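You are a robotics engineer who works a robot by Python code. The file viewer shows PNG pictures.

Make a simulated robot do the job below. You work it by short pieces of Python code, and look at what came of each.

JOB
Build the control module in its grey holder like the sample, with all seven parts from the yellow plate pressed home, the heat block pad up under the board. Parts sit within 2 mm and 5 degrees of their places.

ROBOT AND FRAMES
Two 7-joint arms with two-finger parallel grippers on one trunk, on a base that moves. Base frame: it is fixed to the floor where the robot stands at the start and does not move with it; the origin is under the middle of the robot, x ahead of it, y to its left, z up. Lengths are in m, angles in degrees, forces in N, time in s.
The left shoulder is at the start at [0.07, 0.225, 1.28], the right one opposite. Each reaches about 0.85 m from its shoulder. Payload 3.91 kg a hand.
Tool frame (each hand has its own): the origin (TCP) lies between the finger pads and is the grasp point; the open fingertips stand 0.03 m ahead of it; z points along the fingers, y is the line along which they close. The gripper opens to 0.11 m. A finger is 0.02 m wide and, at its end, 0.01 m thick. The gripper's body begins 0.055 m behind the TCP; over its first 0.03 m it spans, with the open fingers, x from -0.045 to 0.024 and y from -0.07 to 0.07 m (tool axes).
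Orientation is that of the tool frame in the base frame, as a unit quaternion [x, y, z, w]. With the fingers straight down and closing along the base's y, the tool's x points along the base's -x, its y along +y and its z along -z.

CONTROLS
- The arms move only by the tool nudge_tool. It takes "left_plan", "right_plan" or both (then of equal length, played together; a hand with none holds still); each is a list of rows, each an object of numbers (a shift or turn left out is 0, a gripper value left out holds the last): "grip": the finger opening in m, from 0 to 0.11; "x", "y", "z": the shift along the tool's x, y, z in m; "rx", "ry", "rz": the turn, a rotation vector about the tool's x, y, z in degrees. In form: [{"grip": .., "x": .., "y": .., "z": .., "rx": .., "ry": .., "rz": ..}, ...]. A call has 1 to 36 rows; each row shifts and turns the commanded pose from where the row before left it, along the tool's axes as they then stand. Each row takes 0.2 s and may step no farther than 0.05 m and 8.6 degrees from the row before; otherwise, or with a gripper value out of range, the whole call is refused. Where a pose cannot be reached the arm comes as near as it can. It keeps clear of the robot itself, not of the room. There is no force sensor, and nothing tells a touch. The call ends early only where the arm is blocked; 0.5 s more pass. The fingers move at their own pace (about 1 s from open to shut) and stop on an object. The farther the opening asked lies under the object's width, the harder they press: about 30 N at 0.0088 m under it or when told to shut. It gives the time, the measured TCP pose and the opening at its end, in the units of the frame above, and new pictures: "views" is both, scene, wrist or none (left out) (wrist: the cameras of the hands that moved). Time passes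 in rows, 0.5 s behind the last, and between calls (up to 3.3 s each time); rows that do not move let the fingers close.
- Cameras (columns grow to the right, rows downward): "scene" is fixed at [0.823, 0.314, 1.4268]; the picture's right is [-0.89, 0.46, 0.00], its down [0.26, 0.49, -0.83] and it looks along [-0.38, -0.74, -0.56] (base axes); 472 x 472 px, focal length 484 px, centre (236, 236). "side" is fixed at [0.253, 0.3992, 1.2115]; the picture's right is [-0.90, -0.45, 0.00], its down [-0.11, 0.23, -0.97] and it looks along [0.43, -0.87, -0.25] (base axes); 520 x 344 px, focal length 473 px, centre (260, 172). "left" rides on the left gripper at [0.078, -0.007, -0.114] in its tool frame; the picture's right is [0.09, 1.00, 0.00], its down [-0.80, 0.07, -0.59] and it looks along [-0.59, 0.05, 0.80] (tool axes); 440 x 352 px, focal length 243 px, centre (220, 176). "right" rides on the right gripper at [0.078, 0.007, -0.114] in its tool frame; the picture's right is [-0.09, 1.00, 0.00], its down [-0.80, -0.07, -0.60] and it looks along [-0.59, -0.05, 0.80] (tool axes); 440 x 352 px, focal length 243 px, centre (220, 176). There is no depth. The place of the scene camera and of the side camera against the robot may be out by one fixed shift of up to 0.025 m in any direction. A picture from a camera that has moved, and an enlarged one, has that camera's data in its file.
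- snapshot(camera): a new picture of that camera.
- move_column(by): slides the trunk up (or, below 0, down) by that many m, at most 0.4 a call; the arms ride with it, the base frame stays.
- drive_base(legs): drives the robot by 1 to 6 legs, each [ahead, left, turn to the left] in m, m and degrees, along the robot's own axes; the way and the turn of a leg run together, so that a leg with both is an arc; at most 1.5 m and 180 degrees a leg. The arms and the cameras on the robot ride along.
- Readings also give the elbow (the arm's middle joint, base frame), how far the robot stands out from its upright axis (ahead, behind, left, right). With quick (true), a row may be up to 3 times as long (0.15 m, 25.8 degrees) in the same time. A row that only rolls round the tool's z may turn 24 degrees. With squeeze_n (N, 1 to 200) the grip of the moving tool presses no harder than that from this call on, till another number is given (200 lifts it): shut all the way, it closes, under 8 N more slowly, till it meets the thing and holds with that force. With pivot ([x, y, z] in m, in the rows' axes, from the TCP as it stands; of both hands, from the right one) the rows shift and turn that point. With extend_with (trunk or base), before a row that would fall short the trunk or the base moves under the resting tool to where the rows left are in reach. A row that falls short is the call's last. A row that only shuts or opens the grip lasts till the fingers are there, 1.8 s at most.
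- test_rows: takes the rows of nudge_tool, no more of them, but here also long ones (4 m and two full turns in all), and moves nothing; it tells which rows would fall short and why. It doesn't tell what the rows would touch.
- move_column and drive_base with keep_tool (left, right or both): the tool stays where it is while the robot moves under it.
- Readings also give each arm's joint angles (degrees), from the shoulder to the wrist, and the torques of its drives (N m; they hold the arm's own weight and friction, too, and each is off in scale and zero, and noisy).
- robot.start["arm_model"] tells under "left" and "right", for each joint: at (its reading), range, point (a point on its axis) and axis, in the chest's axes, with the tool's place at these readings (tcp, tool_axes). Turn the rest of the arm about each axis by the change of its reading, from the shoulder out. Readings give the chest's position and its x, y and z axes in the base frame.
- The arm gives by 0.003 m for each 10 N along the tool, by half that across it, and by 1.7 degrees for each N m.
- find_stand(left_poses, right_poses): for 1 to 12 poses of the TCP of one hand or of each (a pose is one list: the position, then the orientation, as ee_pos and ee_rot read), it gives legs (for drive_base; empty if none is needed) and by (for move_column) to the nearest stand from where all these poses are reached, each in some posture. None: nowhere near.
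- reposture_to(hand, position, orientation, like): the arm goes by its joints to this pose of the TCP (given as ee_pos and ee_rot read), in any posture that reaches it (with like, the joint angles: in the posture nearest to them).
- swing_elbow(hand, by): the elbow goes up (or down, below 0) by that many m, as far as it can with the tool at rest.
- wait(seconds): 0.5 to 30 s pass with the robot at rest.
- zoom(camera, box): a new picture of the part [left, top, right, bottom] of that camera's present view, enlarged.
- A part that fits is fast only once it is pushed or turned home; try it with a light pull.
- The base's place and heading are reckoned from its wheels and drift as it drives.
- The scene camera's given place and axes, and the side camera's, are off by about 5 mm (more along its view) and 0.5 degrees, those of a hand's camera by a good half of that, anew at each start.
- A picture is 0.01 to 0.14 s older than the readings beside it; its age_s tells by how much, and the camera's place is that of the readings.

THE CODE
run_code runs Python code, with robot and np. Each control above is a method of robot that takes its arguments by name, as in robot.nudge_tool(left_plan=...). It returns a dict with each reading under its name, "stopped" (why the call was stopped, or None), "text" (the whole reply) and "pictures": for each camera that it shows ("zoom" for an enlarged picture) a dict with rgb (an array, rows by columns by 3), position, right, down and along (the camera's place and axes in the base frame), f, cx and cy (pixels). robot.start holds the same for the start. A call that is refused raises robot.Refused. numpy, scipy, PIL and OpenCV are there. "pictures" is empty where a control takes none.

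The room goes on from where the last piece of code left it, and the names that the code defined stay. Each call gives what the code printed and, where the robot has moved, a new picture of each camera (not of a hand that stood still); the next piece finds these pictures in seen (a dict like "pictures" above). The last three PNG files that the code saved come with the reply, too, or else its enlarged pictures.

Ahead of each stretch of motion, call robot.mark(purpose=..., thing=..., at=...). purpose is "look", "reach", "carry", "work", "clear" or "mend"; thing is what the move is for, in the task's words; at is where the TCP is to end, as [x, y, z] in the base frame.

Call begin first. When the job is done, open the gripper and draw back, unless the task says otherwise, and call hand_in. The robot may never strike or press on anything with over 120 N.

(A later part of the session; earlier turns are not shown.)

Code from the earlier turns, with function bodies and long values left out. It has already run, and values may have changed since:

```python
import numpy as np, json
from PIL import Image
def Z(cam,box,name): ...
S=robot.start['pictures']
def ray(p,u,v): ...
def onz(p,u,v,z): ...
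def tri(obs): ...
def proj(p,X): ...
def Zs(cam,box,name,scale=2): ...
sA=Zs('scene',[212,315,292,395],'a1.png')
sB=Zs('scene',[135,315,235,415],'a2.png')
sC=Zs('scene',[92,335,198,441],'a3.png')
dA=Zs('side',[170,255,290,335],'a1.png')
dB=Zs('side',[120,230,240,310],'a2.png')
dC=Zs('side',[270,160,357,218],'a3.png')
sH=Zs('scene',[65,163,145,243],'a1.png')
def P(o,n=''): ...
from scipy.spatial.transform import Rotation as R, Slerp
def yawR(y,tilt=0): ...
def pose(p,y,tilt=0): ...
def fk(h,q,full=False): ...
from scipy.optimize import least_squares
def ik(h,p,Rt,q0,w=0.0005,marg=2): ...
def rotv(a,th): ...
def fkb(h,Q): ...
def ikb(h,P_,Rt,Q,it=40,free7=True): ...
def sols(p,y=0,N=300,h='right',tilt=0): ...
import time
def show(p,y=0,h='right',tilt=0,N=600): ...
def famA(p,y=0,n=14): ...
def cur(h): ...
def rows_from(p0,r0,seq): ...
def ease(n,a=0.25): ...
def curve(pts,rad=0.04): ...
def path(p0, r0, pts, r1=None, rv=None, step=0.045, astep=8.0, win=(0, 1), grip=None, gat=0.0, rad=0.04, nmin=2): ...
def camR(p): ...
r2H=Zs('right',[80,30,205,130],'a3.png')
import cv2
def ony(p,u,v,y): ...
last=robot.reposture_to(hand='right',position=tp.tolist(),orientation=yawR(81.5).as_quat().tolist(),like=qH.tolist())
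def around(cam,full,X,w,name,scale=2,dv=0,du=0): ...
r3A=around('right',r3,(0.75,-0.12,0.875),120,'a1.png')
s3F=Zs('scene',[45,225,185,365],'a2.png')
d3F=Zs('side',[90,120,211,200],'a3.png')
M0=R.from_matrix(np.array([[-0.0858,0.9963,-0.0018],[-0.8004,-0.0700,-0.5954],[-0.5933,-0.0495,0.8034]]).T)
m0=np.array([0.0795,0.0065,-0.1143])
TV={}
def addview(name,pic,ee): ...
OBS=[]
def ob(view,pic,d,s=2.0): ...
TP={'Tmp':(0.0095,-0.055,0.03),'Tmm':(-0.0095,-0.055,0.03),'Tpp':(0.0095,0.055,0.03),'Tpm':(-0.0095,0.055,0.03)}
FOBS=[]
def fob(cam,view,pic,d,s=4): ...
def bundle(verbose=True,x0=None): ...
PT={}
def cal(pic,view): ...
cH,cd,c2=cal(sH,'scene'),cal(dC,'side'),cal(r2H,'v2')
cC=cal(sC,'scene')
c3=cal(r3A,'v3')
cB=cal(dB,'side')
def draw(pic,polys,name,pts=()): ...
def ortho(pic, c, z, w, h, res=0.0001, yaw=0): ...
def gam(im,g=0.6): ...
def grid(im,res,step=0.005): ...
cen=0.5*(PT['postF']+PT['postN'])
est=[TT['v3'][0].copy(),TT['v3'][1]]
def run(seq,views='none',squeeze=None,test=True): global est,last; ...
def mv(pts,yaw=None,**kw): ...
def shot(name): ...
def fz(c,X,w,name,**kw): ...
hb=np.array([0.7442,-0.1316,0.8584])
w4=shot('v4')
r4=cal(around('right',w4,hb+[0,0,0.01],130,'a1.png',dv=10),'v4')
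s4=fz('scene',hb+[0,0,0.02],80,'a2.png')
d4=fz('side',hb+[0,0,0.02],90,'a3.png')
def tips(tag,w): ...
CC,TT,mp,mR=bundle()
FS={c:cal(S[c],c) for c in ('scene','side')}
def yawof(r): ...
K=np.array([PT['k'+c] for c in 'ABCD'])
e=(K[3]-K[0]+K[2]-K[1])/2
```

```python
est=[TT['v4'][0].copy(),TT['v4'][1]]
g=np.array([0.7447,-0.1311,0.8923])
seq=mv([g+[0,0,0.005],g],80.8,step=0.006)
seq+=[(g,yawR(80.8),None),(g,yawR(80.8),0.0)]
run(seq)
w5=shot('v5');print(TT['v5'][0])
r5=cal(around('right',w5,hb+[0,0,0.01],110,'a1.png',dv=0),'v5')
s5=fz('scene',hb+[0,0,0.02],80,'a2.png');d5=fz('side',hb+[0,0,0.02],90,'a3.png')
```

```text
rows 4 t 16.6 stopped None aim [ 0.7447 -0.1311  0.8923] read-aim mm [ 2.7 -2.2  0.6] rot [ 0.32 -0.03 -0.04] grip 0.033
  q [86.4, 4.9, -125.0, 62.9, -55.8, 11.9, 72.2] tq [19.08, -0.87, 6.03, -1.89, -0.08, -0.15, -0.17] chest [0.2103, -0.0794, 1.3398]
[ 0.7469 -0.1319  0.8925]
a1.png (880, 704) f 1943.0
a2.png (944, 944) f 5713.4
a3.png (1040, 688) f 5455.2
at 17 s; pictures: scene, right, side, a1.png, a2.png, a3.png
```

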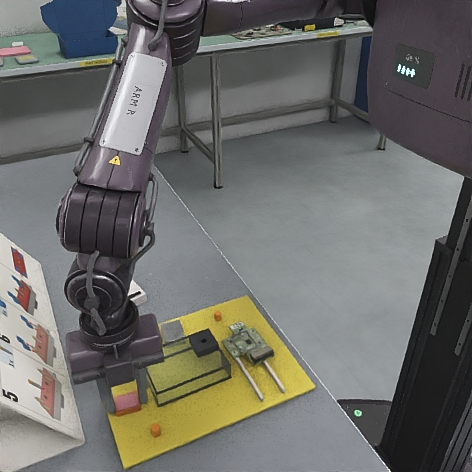

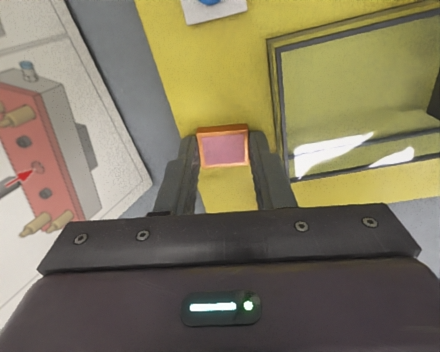

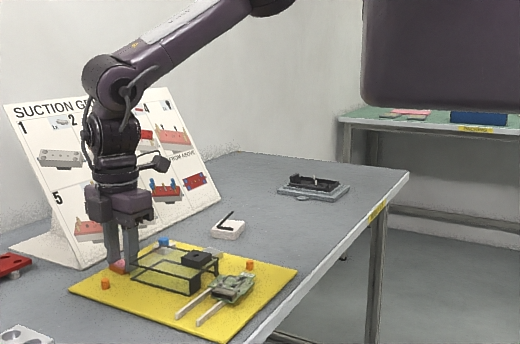

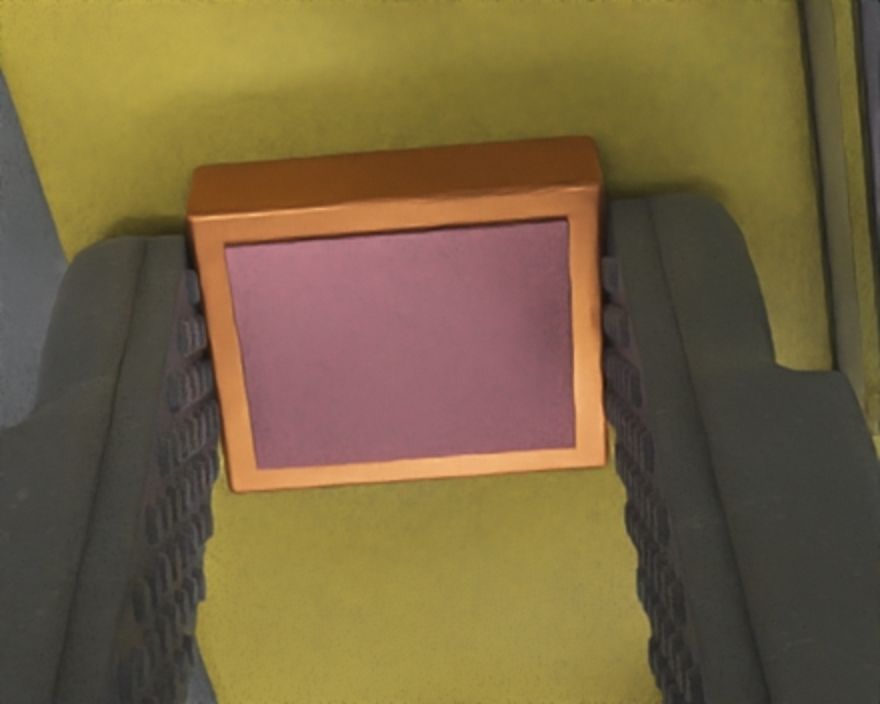

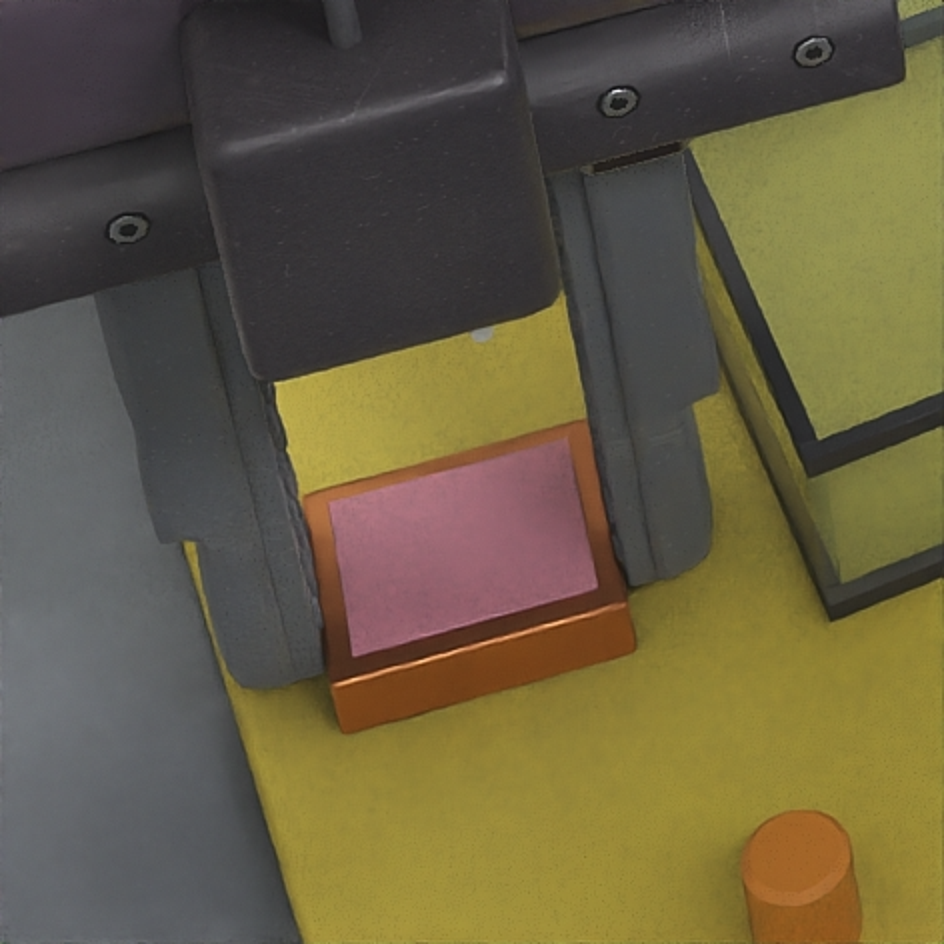

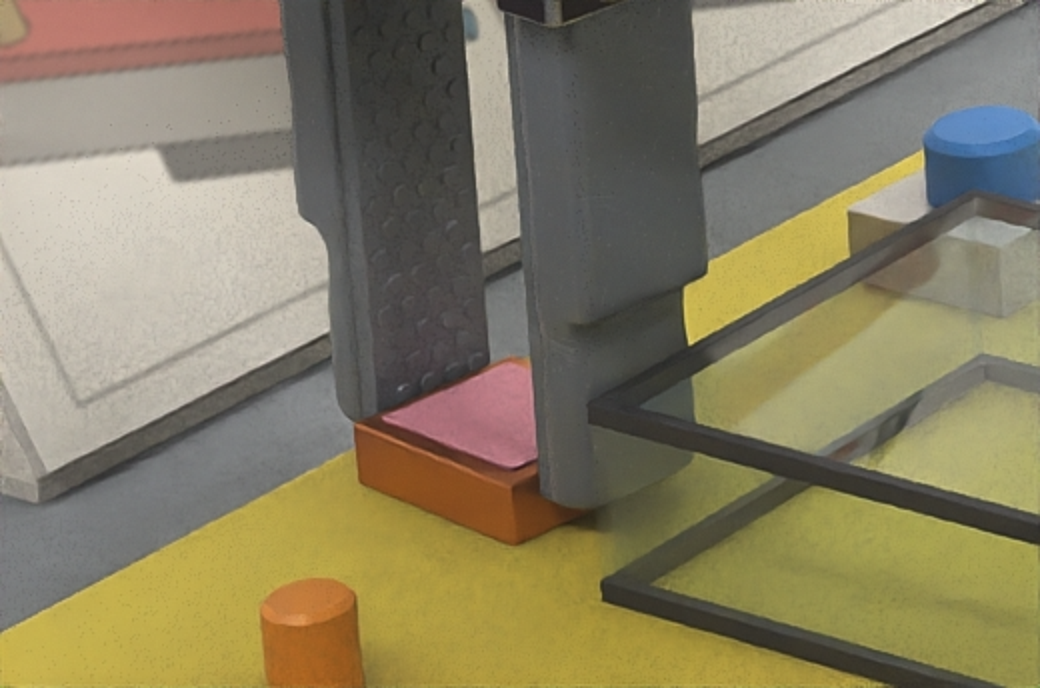

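```python
tips('5',0.033)
ob('v5',r5,dict(pA5=(225,246),pB5=(568,220),pC5=(575,446),pD5=(257,469),kA5=(188,218),kB5=(602,183),kC5=(608,465),kD5=(231,492)),1.5)
ob('v5',r5,dict(Tmp5=(183,235),Tpp5=(609,200)),3)
ob('scene',s5,dict(pA5=(329,502),pB5=(568,438),pC5=(598,587),pD5=(352,656),kA5=(303,496),kB5=(586,419),kC5=(627,600),kD5=(334,685)),2)
ob('side',d5,dict(pC5=(513,469),pD5=(378,417),pA5=(509,361),kC5=(512,487),kD5=(355,426)),2)
fob('scene','v5',s5,dict(Tmm5=(324,674),Tpm5=(632,587)))
fob('side','v5',d5,dict(Tpm5=(542,499)))
CC,TT,mp,mR=bundle();FS={c:cal(S[c],c) for c in ('scene','side')}
for v in ('v3','v4','v5'): print(v,TT[v][0],yawof(TT[v][1]),TT[v][1].apply([0,0,1]))
K=np.array([PT['k'+c+'5'] for c in 'ABCD']);print(K,K.mean(0))
Kt=TT['v5'][1].inv().apply(K-TT['v5'][0]);print(Kt,Kt.mean(0))
# body screws seen by the scene camera
def toolray(pic,view,u,v,x):
    o,d=ray(pic,u,v);p,r=TT[view];o=r.inv().apply(o-p);d=r.inv().apply(d);return o+d*(x-o[0])/d[0]
for pic,view,uvs in [(s3F,'v3',[(205,273),(333,248),(632,186),(751,161)]),(s4,'v4',[(153,148),(647,20)]),(s5,'v5',[(128,229),(618,102),(813,51)])]:
    print(view,[toolray(cal(pic,'scene'),view,u,v,-0.018) for u,v in uvs])
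```

```text
rms 0.4986820015792438 priors [-0.7 -0.3 -0.5 -0.4 -0.5 -0.3  0.2 -0.9 -1.2  0.2  0.5  0.1  0.1  0.4 -0.9  0.7 -0.8  0.2 -0.2  0.4 -0.3 -0.1  1.2 -0.3  0.6 -0.1  0.4  0.3  0.3  0.   0.
 -0.1 -0.   0.5 -0.4 -0.7 -0.3  0.2 -0.1 -0.6 -0.7  0.6  0.   0.1  0.  -0.1 -0.2  0.5 -0.1 -0.1  0.4]
side Ipp [-2.  -0.5]
v5 Tmp5 [ 3.4 -0. ]
mount [ 0.0815  0.004  -0.1138] [-0.0461  0.126  -0.0747]
v3 [ 0.7198 -0.1694  1.0287] 81.53715023236211 [ 0.0005 -0.001  -1.    ]
v4 [ 0.7428 -0.1315  0.9031] 80.55466514815485 [-0.0014 -0.0024 -1.    ]
v5 [ 0.7468 -0.1321  0.8929] 80.6402905511142 [-0.0008  0.0045 -1.    ]
[[ 0.761  -0.1473  0.8664]
 [ 0.7285 -0.1421  0.8664]
 [ 0.7327 -0.1157  0.8665]
 [ 0.7653 -0.1209  0.8662]] [ 0.7469 -0.1315  0.8663]
[[ 0.0128 -0.0165  0.0265]
 [ 0.013   0.0163  0.0266]
 [-0.0138  0.0165  0.0265]
 [-0.014  -0.0165  0.0268]] [-0.0005 -0.      0.0266]
v3 [array([-0.018 , -0.0461, -0.0587]), array([-0.018 , -0.0253, -0.0585]), array([-0.018 ,  0.025 , -0.0588]), array([-0.018 ,  0.0458, -0.059 ])]
v4 [array([-0.018 , -0.0258, -0.0574]), array([-0.018 ,  0.0247, -0.058 ])]
v5 [array([-0.018 , -0.0256, -0.0575]), array([-0.018 ,  0.0248, -0.0578]), array([-0.018 ,  0.0456, -0.0579])]
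at 17 s; pictures: none, as the robot has not moved
```

```python
est=[TT['v5'][0].copy(),TT['v5'][1]]
cen=0.5*(PT['seatF']+PT['seatN'])*0.5+0.25*(PT['postF']+PT['postN']);print(cen)
tgt=np.array([cen[0],cen[1]-0.0005,0.909])
robot.mark(purpose='carry',thing='the heat block',at=[tgt[0],tgt[1],0.90])
p0=est[0]
seq=mv([(p0[0],p0[1],0.985),(tgt[0],tgt[1],0.985),tgt],87.6,step=0.045,rad=0.05,win=(0.1,0.8))
run(seq)
w6=shot('v6');print(TT['v6'][0])
C0=np.array([cen[0],cen[1],0.875])
r6=cal(around('right',w6,C0,200,'a1.png',dv=-10),'v6')
s6=fz('scene',C0+[0,0,0.012],79,'a2.png');d6=fz('side',C0+[0,0,0.012],87,'a3.png')
```

```text
[ 0.622  -0.6938  0.8811]
rows 20 t 21.6 stopped None aim [ 0.622  -0.6943  0.909 ] read-aim mm [-0.2  1.8  1.4] rot [ 0.   -0.    0.13] grip 0.0
  q [88.8, 70.4, -127.3, 60.5, -55.0, 17.4, -1.8] tq [12.45, -0.42, 5.74, -2.4, -0.12, -0.18, -0.06] chest [0.2096, -0.0825, 1.3379]
[ 0.6213 -0.6916  0.91  ]
a1.png (880, 704) f 1068.6
a2.png (944, 944) f 5785.6
a3.png (1040, 688) f 5644.6
at 22 s; pictures: scene, right, side, a1.png, a2.png, a3.png
```

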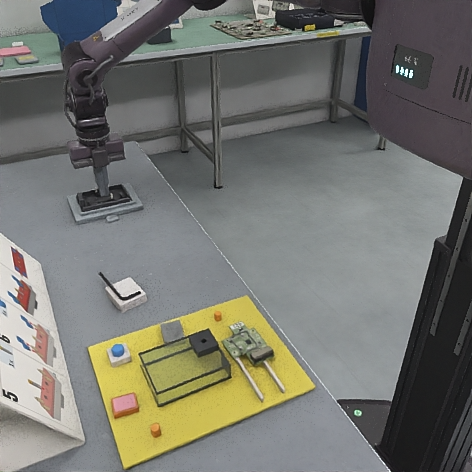

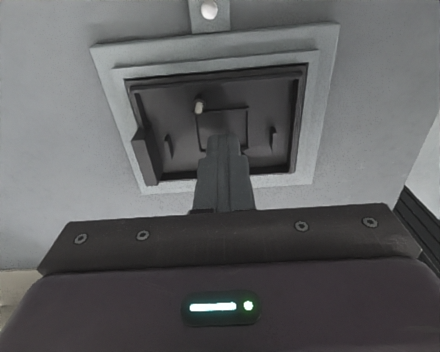

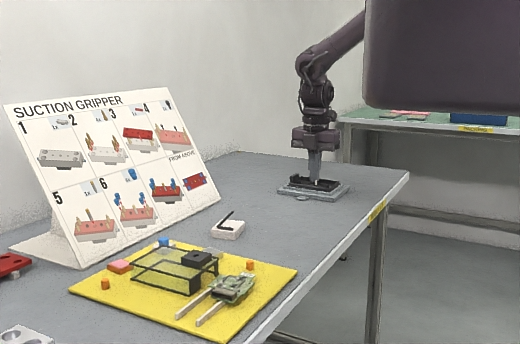

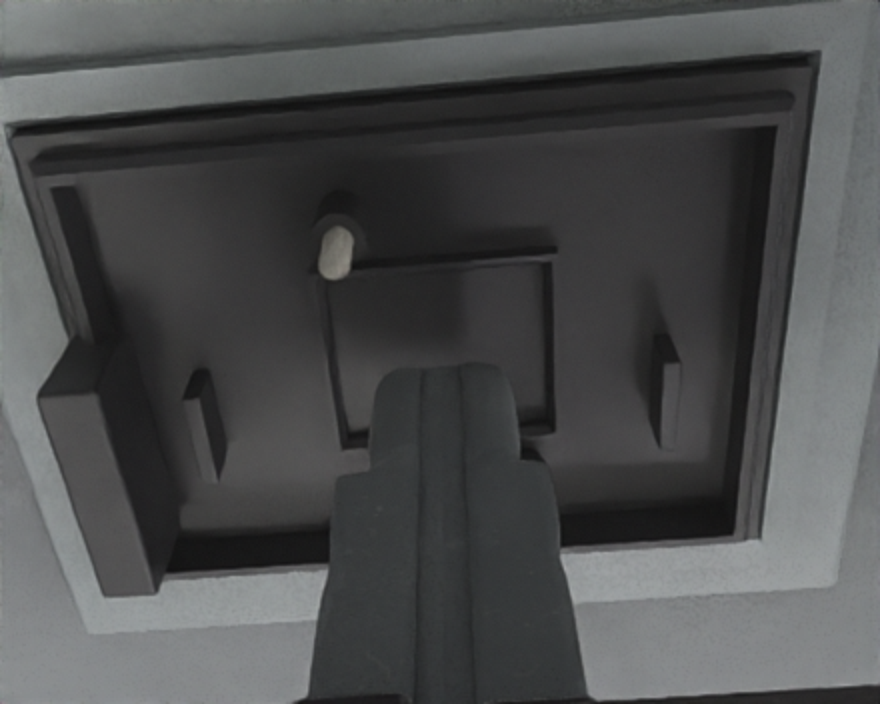

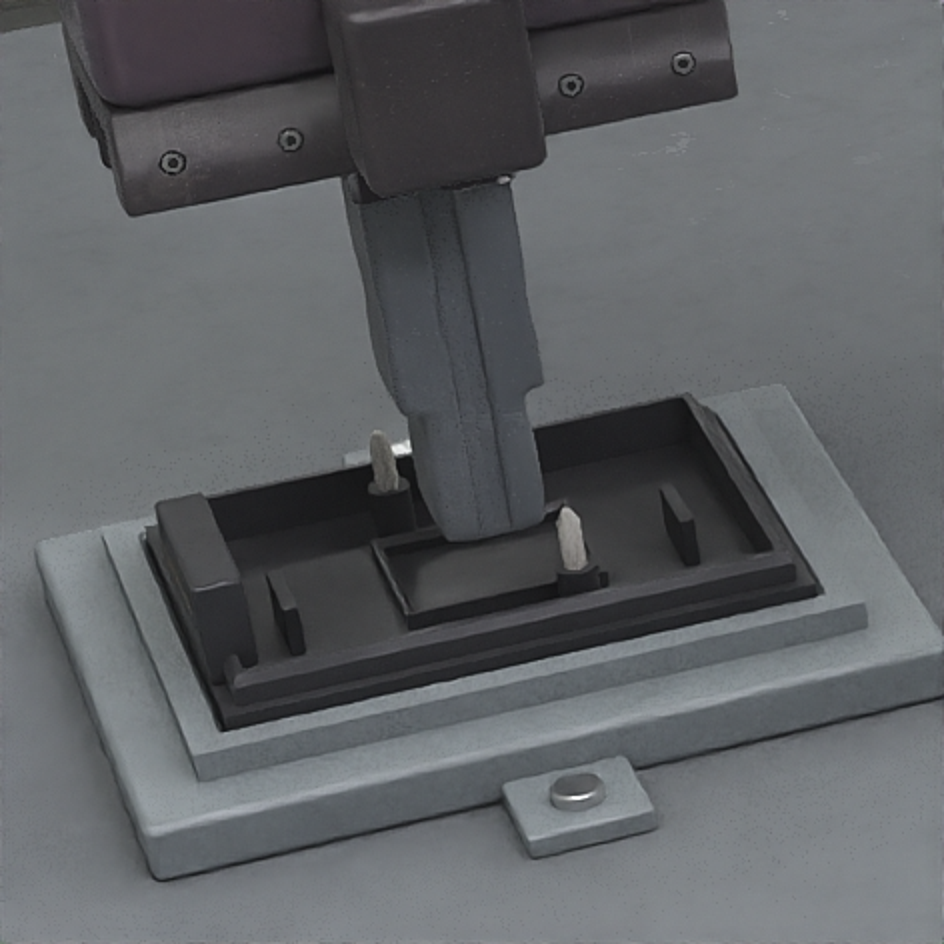

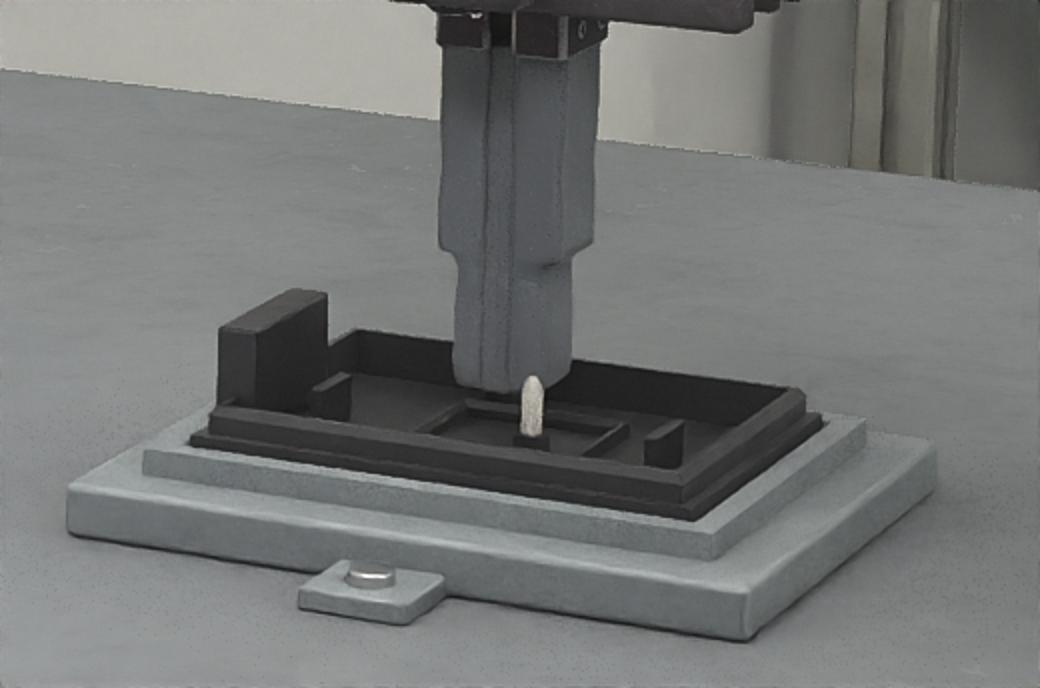

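```python
s6b=fz('scene',hb+[0,0,0.005],79,'a1.png');d6b=fz('side',hb+[0,0,0.005],87,'a2.png')
r6f=cal(Zs('right',[180,120,260,184],'a3.png'),'v6')
Image.fromarray(gam(r6f['rgb'])).save('a3.png')
```

```text
a1.png (944, 944) f 5785.6
a2.png (1040, 688) f 5644.6
a3.png (880, 704) f 2671.6
at 22 s; pictures: a1.png, a2.png, a3.png
```

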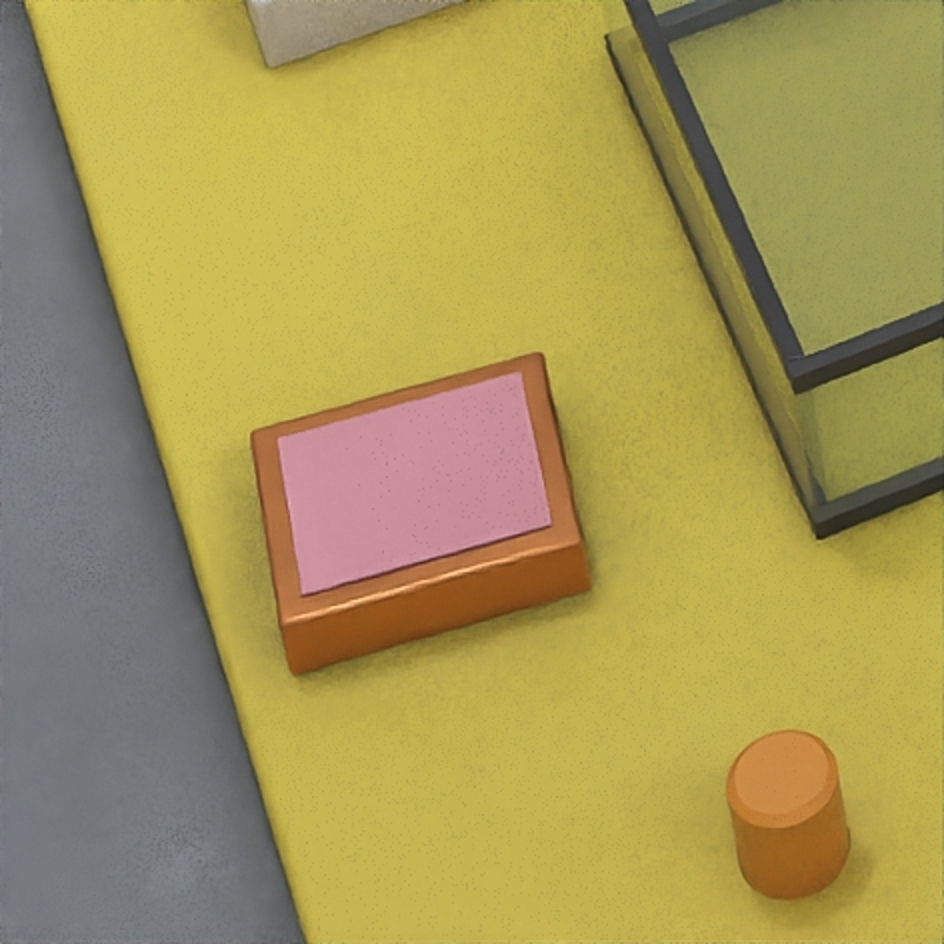

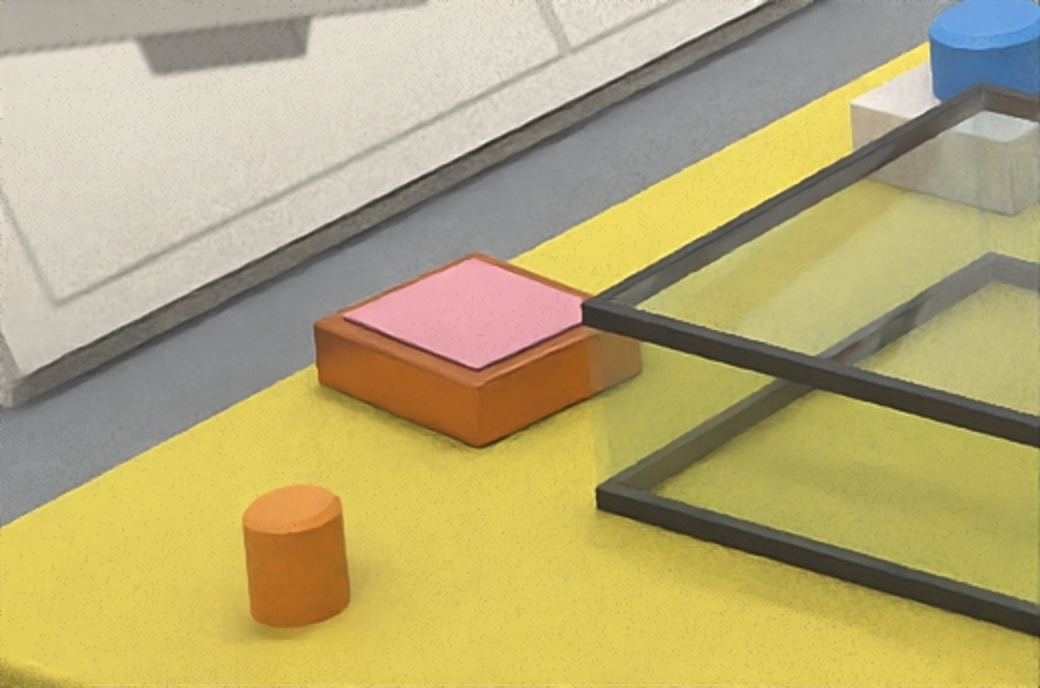

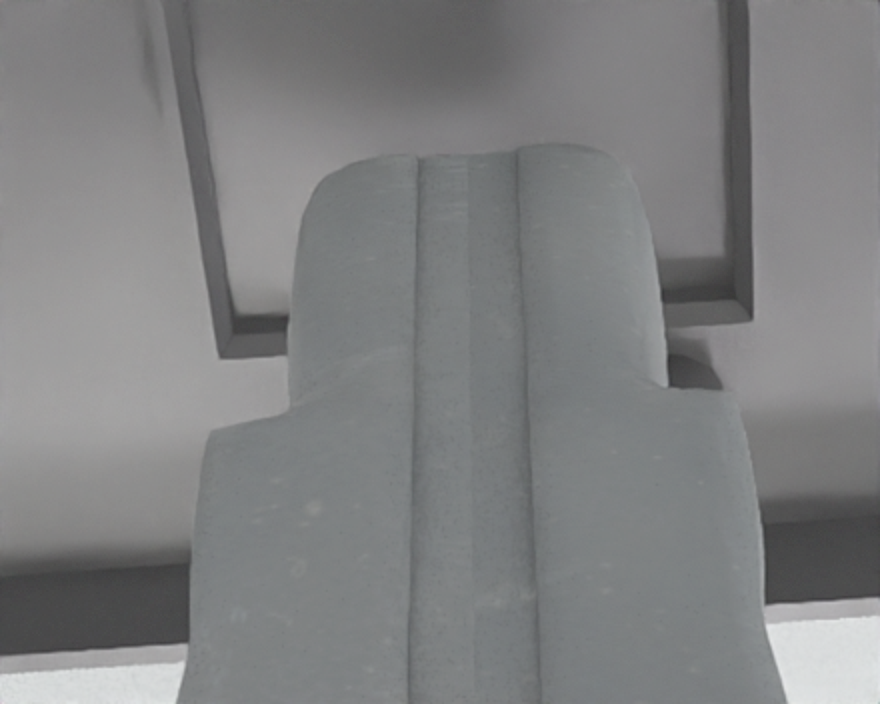

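```python
r6a=cal(Zs('right',[110,50,230,146],'a1.png'),'v6');Image.fromarray(gam(r6a['rgb'])).save('a1.png')
r6b=cal(Zs('right',[215,40,335,136],'a2.png'),'v6');Image.fromarray(gam(r6b['rgb'])).save('a2.png')
Image.fromarray(gam(r6['rgb'])).save('a3.png')
```

```text
a1.png (880, 704) f 1781.0
a2.png (880, 704) f 1781.0
at 22 s; pictures: a1.png, a2.png, a3.png
```

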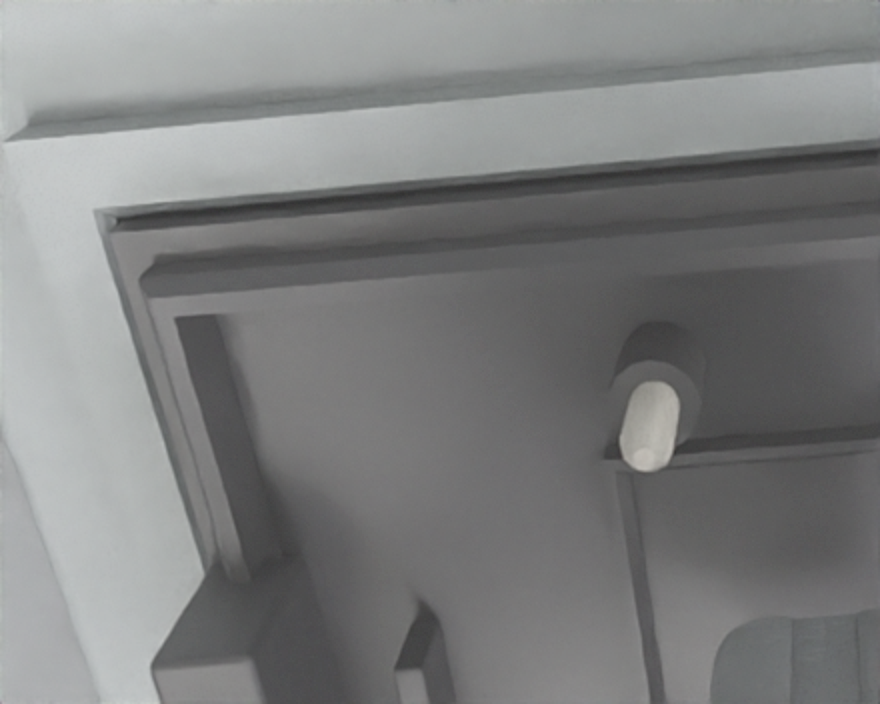

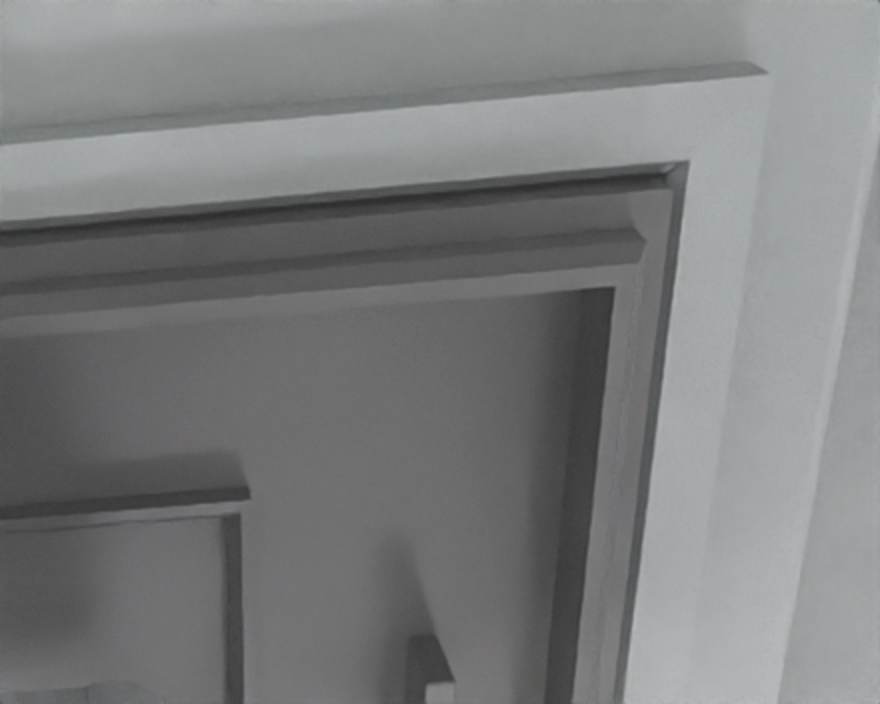

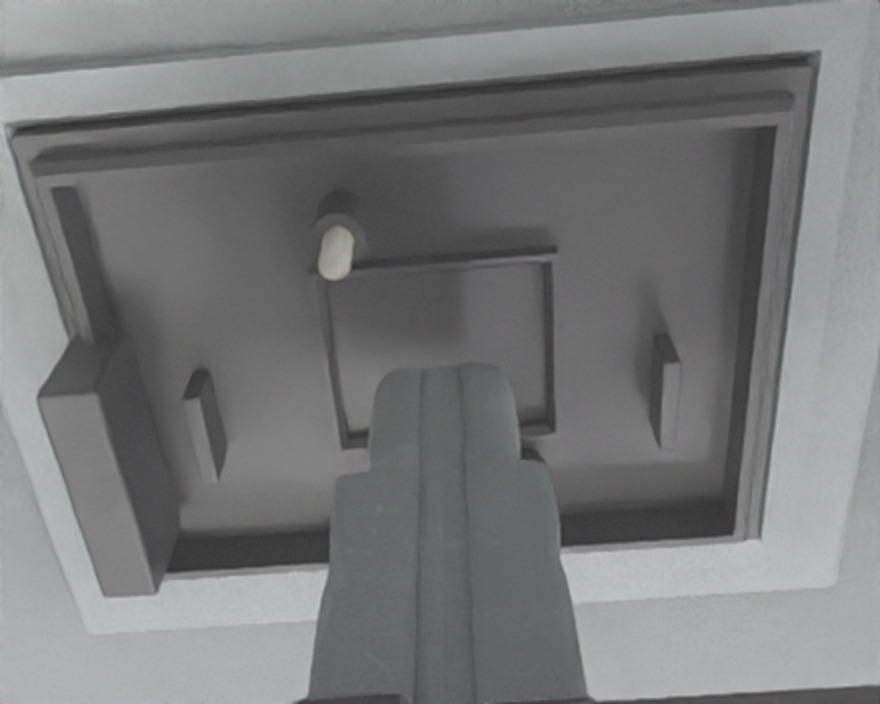

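```python
ob('v6',r6a,dict(Ipm=(94,209),Spm=(3,142),postF=(643,457),seatF=(656,404),Qpm=(152,667),Qmm=(249,656),Rpm=(175,317)),2)
ob('v6',r6b,dict(Imm=(690,160),Smm=(769,72),Rmm=(613,287),Kmm=(250,499)),2)
ob('v6',r6,dict(Imp=(762,540),Smp=(836,583),Spp=(88,633),Qpp=(105,597),Qmp=(153,594),Rmp=(733,535),Kmp=(555,433),Kpp=(341,449)),1.5)
ob('scene',s6,dict(Qpp=(191,590),Qmp=(241,579),Qpm=(154,502),Qmm=(203,493),Kpm=(373,542),Kmm=(565,501),Kpp=(408,612),postF=(380,431),postN=(568,507),Ipp=(221,730),Imp=(826,595),Spp=(196,756),Smp=(865,602),Spm=(101,532)),2.5)
ob('side',d6,dict(Qpp=(219,329),Qmp=(254,332),Qpm=(292,289),Qmm=(327,292),postN=(532,376),Ipp=(188,445),Imp=(695,521),Spp=(143,450),Smp=(713,533),Smm=(866,419),Kmm=(628,423),Kpm=(466,400)),2.5)
ob('v2',r2H,dict(Qpp=(566,653),Qpm=(422,660),Qmm=(416,626),Kmm=(347,318),Kmp=(482,313),Kpp=(514,475),Kpm=(385,477)),2)
tips('6',0.0)
TP['Tc']=(0.0097,0,0.03);TP['Tcm']=(-0.0097,0,0.03)
ob('v6',r6f,dict(Tc=(469,154)),3)
fob('scene','v6',s6,dict(Tcm=(479,539)),3);fob('side','v6',d6,dict(Tcm=(484,392)),4)
for n in ('Imm','Ipm','scrF'): PT.pop(n,None)
t0=time.time();CC,TT,mp,mR=bundle();FS={c:cal(S[c],c) for c in ('scene','side')};print(time.time()-t0)
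for v in ('v3','v4','v5','v6'): print(v,TT[v][0],yawof(TT[v][1]),TT[v][1].apply([0,0,1]))
for n in PT:
    if n[0] in 'HSIQKR' or n[:4] in ('post','seat'): print(n,PT[n])
for pic,view,uvs in [(s3F,'v3',[(205,273),(333,248),(632,186),(751,161)]),(s4,'v4',[(153,148),(647,20)]),(s5,'v5',[(128,229),(618,102),(813,51)]),(s6,'v6',[(172,162),(290,139),(570,85),(683,63)])]:
    print(view,[toolray(cal(pic,'scene'),view,u,v,-0.018) for u,v in uvs])
s6b=cal(s6b,'scene');d6b=cal(d6b,'side')
K=np.array([onz(s6b,*uv,0.8672) for uv in [(278,437),(521,372),(551,524),(302,594)]]);print(K,K.mean(0))
e=(K[0]-K[1]+K[3]-K[2])/2;print(np.linalg.norm(e),np.degrees(np.arctan2(e[1],e[0])));e=(K[3]-K[0]+K[2]-K[1])/2;print(np.linalg.norm(e),np.degrees(np.arctan2(-e[0],e[1])))
P([(s6b,551,524),(d6b,477,367)]);P([(s6b,302,594),(d6b,344,317)]);P([(s6b,591,590),(d6b,479,447)])
```

```text
rms 1.5739880319116017 priors [-0.7 -0.3 -0.4 -0.3 -0.6 -0.3  0.4 -0.9 -1.2  0.1  0.5  0.1  0.4  0.5 -1.   0.5 -0.8  0.   0.   1.2 -0.1 -0.   0.9  0.4  0.6 -0.4  0.2  0.5 -0.1  0.4 -0.3
 -0.2  0.   0.2 -0.4 -0.4  0.4  0.1  0.1 -0.7 -1.   0.5  0.1  0.1  0.  -0.2 -0.4  0.4 -0.1 -0.1  0.4  0.2  1.2 -1.4 -1.6  0.2 -0.4]
side Ipp [-2.1 -0.3]
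v2 Smp [ 2.1 -0.4]
v5 Tmp5 [3.2 0. ]
v6 Smp [-25.4  -3.3]
v6 Spp [21.5 -8.6]
v2 Kpp [-3.1 -1. ]
scene Tcm [ 5.6 -0.5]
side Tcm [2.3 0.3]
mount [ 0.081   0.0042 -0.1142] [ 0.0093  0.3428 -0.0283]
30.00829029083252
v3 [ 0.7196 -0.1694  1.029 ] 81.55860015845272 [ 0.0005  0.0003 -1.    ]
v4 [ 0.7427 -0.1317  0.903 ] 80.55596557142421 [-0.0014 -0.0024 -1.    ]
v5 [ 0.7467 -0.1323  0.8929] 80.64021872986068 [-0.0008  0.0045 -1.    ]
v6 [ 0.6215 -0.6905  0.9086] 87.39608426388402 [-0.0006 -0.0047 -1.    ]
postF [ 0.6333 -0.7193  0.8857]
postN [ 0.6099 -0.6709  0.8866]
Hpp [ 0.7007 -0.6395  0.8588]
Hmp [ 0.5506 -0.6326  0.8596]
Hmm [ 0.5458 -0.7506  0.8597]
Hpm [ 0.6955 -0.7575  0.859 ]
Spp [ 0.6886 -0.65    0.8666]
Smp [ 0.562  -0.644   0.8674]
Ipp [ 0.6815 -0.6572  0.8659]
Imp [ 0.5683 -0.6522  0.8659]
seatF [ 0.6332 -0.7194  0.8737]
seatN [ 0.6099 -0.6715  0.8733]
Smm [ 0.5586 -0.7397  0.8655]
Spm [ 0.6843 -0.7453  0.8647]
Imm [ 0.5647 -0.7341  0.8661]
Ipm [ 0.6785 -0.7394  0.8655]
Qpm [ 0.6779 -0.7075  0.8881]
Qmm [ 0.6694 -0.7073  0.8879]
Kmm [ 0.6018 -0.7106  0.8665]
Qpp [ 0.6796 -0.6713  0.8878]
Qmp [ 0.6714 -0.671   0.888 ]
Kmp [ 0.604  -0.6784  0.8643]
Kpp [ 0.6405 -0.6812  0.8667]
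Kpm [ 0.639  -0.7119  0.8668]
v3 [array([-0.018 , -0.0464, -0.0589]), array([-0.018 , -0.0256, -0.0587]), array([-0.018 ,  0.0248, -0.059 ]), array([-0.018 ,  0.0456, -0.0592])]
v4 [array([-0.018 , -0.0259, -0.0576]), array([-0.018 ,  0.0247, -0.0583])]
v5 [array([-0.018 , -0.0257, -0.0577]), array([-0.018 ,  0.0248, -0.058 ]), array([-0.018 ,  0.0456, -0.0582])]
v6 [array([-0.018 , -0.0451, -0.0617]), array([-0.018 , -0.0244, -0.0618]), array([-0.018 ,  0.0259, -0.062 ]), array([-0.018 ,  0.0467, -0.0621])]
[[ 0.7624 -0.1437  0.8672]
 [ 0.7353 -0.1392  0.8672]
 [ 0.7388 -0.1178  0.8672]
 [ 0.766  -0.1221  0.8672]] [ 0.7506 -0.1307  0.8672]
0.02755580455265673 -9.259643666429467
0.021778118879364282 -9.398227286883497
 [ 0.7388 -0.118   0.8671] [0.1 0.1]
 [ 0.766  -0.1226  0.8666] [0. 0.]
 [ 0.7364 -0.1147  0.8576] [0.1 0.1]
at 22 s; pictures: none, as the robot has not moved
```

```python
OBS[:]=[o for o in OBS if not ((o[0]=='v6' and o[1] in('Smp','Spp')) or (o[0]=='v2' and o[1][0]=='K') or (o[0]=='v5' and o[1]=='Tmp5'))]
FOBS[:]=[o for o in FOBS if o[2]!='Tcm']
ob('v6',r6,dict(Hmp=(836,583),Hpp=(88,633)),3)
fob('scene','v6',s6,dict(Tcm=(491,536)),3);fob('side','v6',d6,dict(Tcm=(494,391)),4)
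TU={'Ua':np.array([-0.012,-0.046,-0.0645]),'Ub':np.array([-0.012,-0.0253,-0.0645]),'Uc':np.array([-0.012,0.0253,-0.0645]),'Ud':np.array([-0.012,0.046,-0.0645])}
fob('scene','v3',s3F,dict(Ua=(205,273),Ub=(333,248),Uc=(632,186),Ud=(751,161)),1.5)
fob('side','v3',d3F,dict(Uc=(450,55),Ud=(535,65),Ua=(180,19)),1.5)
fob('scene','v4',s4,dict(Ub=(153,148),Uc=(647,20)),1.5);fob('scene','v5',s5,dict(Ub=(128,229),Uc=(618,102),Ud=(813,51)),1.5)
fob('scene','v6',s6,dict(Ua=(172,162),Ub=(290,139),Uc=(570,85),Ud=(683,63)),1.5)
from scipy.sparse import lil_matrix
def bundle(verbose=True):
    views=[v for v in TV if any(o[0]==v for o in OBS)];cnt={}
    for o in OBS: cnt.setdefault(o[1],set()).add(o[0])
    names=[n for n in cnt if n not in TP and n[0]!='U' and len(cnt[n])>1]
    def cams(x):
        C={};T={}
        for i,c in enumerate(('scene','side')):
            C[c]=(np.array(S[c]['position'])+x[0:3]+x[3+6*i:6+6*i],R.from_rotvec(x[6+6*i:9+6*i]).as_matrix()@SR[c])
        mp=m0+x[15:18];mR=R.from_rotvec(x[18:21])*M0;mM=mR.as_matrix()
        for i,v in enumerate(views):
            d=x[25+6*i:31+6*i];p=TV[v][0]+d[:3];r=R.from_rotvec(d[3:])*TV[v][1];M=r.as_matrix()
            T[v]=(p,r,M);C[v]=(p+M@mp,M@mM)
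        U={'Ua':(-0.012+x[21],-0.046-x[23],-0.0645+x[22]),'Ub':(-0.012+x[21],-0.0253-x[24],-0.0645+x[22]),'Uc':(-0.012+x[21],0.0253+x[24],-0.0645+x[22]),'Ud':(-0.012+x[21],0.046+x[23],-0.0645+x[22])}
        return C,T,mp,mR,{**TP,**U}
    SR={c:R.from_matrix(camR(S[c])).as_matrix() for c in ('scene','side')}
    nc=25+6*len(views)
    sg=np.r_[[0.015]*3,([0.005]*3+[0.008]*3)*2,[0.003]*3,[0.005]*3,[0.005]*4,([0.0012]*3+[0.003]*3)*len(views)]
    X0=[]
    for n in names:
        A=np.eye(3)*1e-6;b=np.array([0.65,-0.4,0.88])*1e-6
        for o in OBS:
            if o[1]==n:
                d=CC[o[0]][1]@np.array([o[2],o[3],1]);d/=np.linalg.norm(d);M=np.eye(3)-np.outer(d,d);A+=M;b+=M@CC[o[0]][0]
        X0.append(np.linalg.solve(A,b))
    idx={n:i for i,n in enumerate(names)};cl=['scene','side']+views
    uw=[o for o in OBS if o[1] in idx];ut=[(o[0],)+o for o in OBS if o[1] in TP]+list(FOBS)
    ci=np.array([cl.index(o[0]) for o in uw]);pi=np.array([idx[o[1]] for o in uw]);ab=np.array([o[2:] for o in uw])
    def f(x):
        C,T,_,_,TPx=cams(x);X=x[nc:].reshape(-1,3)
        Cp=np.array([C[c][0] for c in cl]);CR=np.array([C[c][1] for c in cl])
        c=np.einsum('ni,nij->nj',X[pi]-Cp[ci],CR[ci]);res=list(((c[:,:2]/c[:,2:]-ab[:,:2])/ab[:,2:]).ravel())
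        for cam,v,n,a,b,s in ut:
            c=(T[v][0]+T[v][2]@np.array(TPx[n])-C[cam][0])@C[cam][1];res+=[(c[0]/c[2]-a)/s,(c[1]/c[2]-b)/s]
        return np.r_[res,x[:nc]/sg]
    s=least_squares(f,np.r_[np.zeros(nc),np.ravel(X0)],x_scale=0.001,loss='soft_l1',f_scale=2,max_nfev=25)
    C,T,mp,mR,TPx=cams(s.x);PT.update({n:s.x[nc:].reshape(-1,3)[i] for n,i in idx.items()});TP.update(TPx)
    if verbose:
        res=s.fun[:2*(len(uw)+len(ut))].reshape(-1,2);print('rms',res.std(),'priors',np.round(s.fun[-nc:],1))
        for o,e in zip([o[:2] for o in uw]+[o[:3] for o in ut],res):
            if np.abs(e).max()>2: print(o,np.round(e,1))
        print('mount',mp,np.degrees(s.x[18:21]),'U',TP['Ua'],TP['Ub'])
    CC.update(C);TT.update({v:T[v][:2] for v in T});FS.update({c:cal(S[c],c) for c in ('scene','side')})
    return mp,mR
t0=time.time();mp,mR=bundle();print(time.time()-t0)
for v in ('v3','v4','v5','v6'): print(v,TT[v][0],yawof(TT[v][1]),TT[v][1].apply([0,0,1]))
for n in PT:
    if n[0] in 'HSIQKR' or n[:4] in ('post','seat'): print(n,PT[n])
s6b=cal(s6b,'scene');d6b=cal(d6b,'side')
K=np.array([onz(s6b,*uv,PT['pC5'][2]) for uv in [(278,437),(521,372),(551,524),(302,594)]]);print(K,K.mean(0))
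P([(s6b,591,590),(d6b,479,447)],'bottom');P([(s6b,582,535),(d6b,479,386)],'top')
```

```text
rms 0.48559942744838863 priors [-0.7 -0.2 -0.4 -0.8 -0.7 -0.2  0.4 -1.3 -1.2 -0.1  0.4 -0.3  0.2  0.1 -0.9  0.7 -0.7  0.1  0.3  0.4 -0.1 -2.2  0.3 -0.1 -0.1 -0.3  0.7 -0.   0.7  0.   0.4
  0.2  0.3  0.  -0.2  0.2  0.2  0.2 -0.4 -0.6 -0.5  0.3  0.1 -0.4 -0.9  0.4  0.3  0.8  0.3 -0.1 -0.5  0.3  0.2  0.3  0.7  0.2  1.1 -0.1  0.  -0.2 -0.3]
('side', 'Ipp') [-2.1 -0.3]
mount [ 0.0817  0.0044 -0.1141] [ 0.0863  0.1144 -0.0237] U (np.float64(-0.02283572908024883), np.float64(-0.045598729137412225), np.float64(-0.06314185798087779)) (np.float64(-0.02283572908024883), np.float64(-0.025024990118494874), np.float64(-0.06314185798087779))
5.885879039764404
v3 [ 0.7196 -0.1695  1.0287] 81.56232618536 [-0.0002 -0.0021 -1.    ]
v4 [ 0.7429 -0.1319  0.903 ] 80.61096243683896 [-0.0037 -0.0016 -1.    ]
v5 [ 0.7468 -0.1325  0.8928] 80.71369333673277 [-0.0018  0.0051 -1.    ]
v6 [ 0.6216 -0.6903  0.9099] 87.40045932822197 [ 0.0006 -0.0014 -1.    ]
postF [ 0.6336 -0.719   0.8864]
postN [ 0.6102 -0.6709  0.8869]
Hpp [ 0.7011 -0.6396  0.8592]
Hmp [ 0.5511 -0.6328  0.8594]
Hmm [ 0.5463 -0.7505  0.8599]
Hpm [ 0.696  -0.7574  0.8597]
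Spp [ 0.6888 -0.6509  0.8663]
Smp [ 0.5628 -0.6451  0.8665]
Ipp [ 0.6819 -0.6572  0.8664]
Imp [ 0.5686 -0.6516  0.8666]
seatF [ 0.6335 -0.719   0.8743]
seatN [ 0.6103 -0.6715  0.8737]
Smm [ 0.5589 -0.7394  0.8661]
Spm [ 0.6848 -0.745   0.8655]
Imm [ 0.565  -0.7338  0.8671]
Ipm [ 0.6788 -0.7391  0.8666]
Qpm [ 0.6783 -0.7072  0.889 ]
Qmm [ 0.6698 -0.7069  0.8888]
Kmm [ 0.6021 -0.7102  0.8673]
Qpp [ 0.6801 -0.6707  0.8888]
Qmp [ 0.6719 -0.6703  0.889 ]
Kmp [ 0.604  -0.6784  0.8643]
Kpp [ 0.6407 -0.6809  0.8678]
Kpm [ 0.6396 -0.7125  0.8671]
[[ 0.7626 -0.1442  0.8669]
 [ 0.7354 -0.1396  0.8669]
 [ 0.7389 -0.1182  0.8669]
 [ 0.7662 -0.1226  0.8669]] [ 0.7508 -0.1311  0.8669]
bottom [ 0.7365 -0.1148  0.8575] [0.1 0.1]
top [ 0.7363 -0.1156  0.8662] [0.1 0.1]
at 22 s; pictures: none, as the robot has not moved
```

```python
LOG=[]
_run=run
def run(seq,**kw):
    rows=rows_from(est[0],est[1],seq);before=cur('right')
    out=_run(seq,**kw);LOG.append(dict(rows=rows,before=before,after=cur('right')))
    p,r=before
    for w in rows: p=p+r.apply([w['x'],w['y'],w['z']]);r=r*R.from_rotvec(np.radians([w['rx'],w['ry'],w['rz']]))
    print('  read - (start reading + rows) mm',np.round((cur('right')[0]-p)*1000,1))
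    return out
est=[TT['v6'][0].copy(),TT['v6'][1]]
g=np.array([0.7508,-0.1311,0.8898])
robot.mark(purpose='mend',thing='the heat block',at=g.tolist())
p0=est[0]
seq=mv([(p0[0],p0[1],0.975),(g[0],g[1],0.975),g+[0,0,0.012]],80.7,step=0.045,rad=0.045,win=(0.1,0.8),grip=0.042,gat=0.1)
seq+=[(g+[0,0,0.005],yawR(80.7),None),(g,yawR(80.7),None)]
run(seq)
w7=shot('v7');print(TT['v7'][0])
r7=cal(around('right',w7,g+[0,0,-0.025],130,'a1.png'),'v7')
s7=fz('scene',g+[0,0,0.012],100,'a2.png');d7=fz('side',g+[0,0,-0.012],90,'a3.png')
```

```text
rows 21 t 26.9 stopped None aim [ 0.7508 -0.1311  0.8898] read-aim mm [-3.3 -2.9  1. ] rot [ 0.07 -0.09  0.38] grip 0.0416
  q [79.8, 8.0, -111.5, 59.7, -64.9, 2.1, 63.1] tq [19.65, -1.49, 7.2, -0.37, -0.17, -0.19, -0.09] chest [0.2099, -0.0795, 1.3375]
  read - (start reading + rows) mm [-0.3 -1.4 -0.2]
[ 0.7474 -0.1334  0.8905]
a1.png (880, 704) f 1644.0
a2.png (944, 944) f 4570.6
a3.png (1040, 688) f 5455.2
at 27 s; pictures: scene, right, side, a1.png, a2.png, a3.png
```

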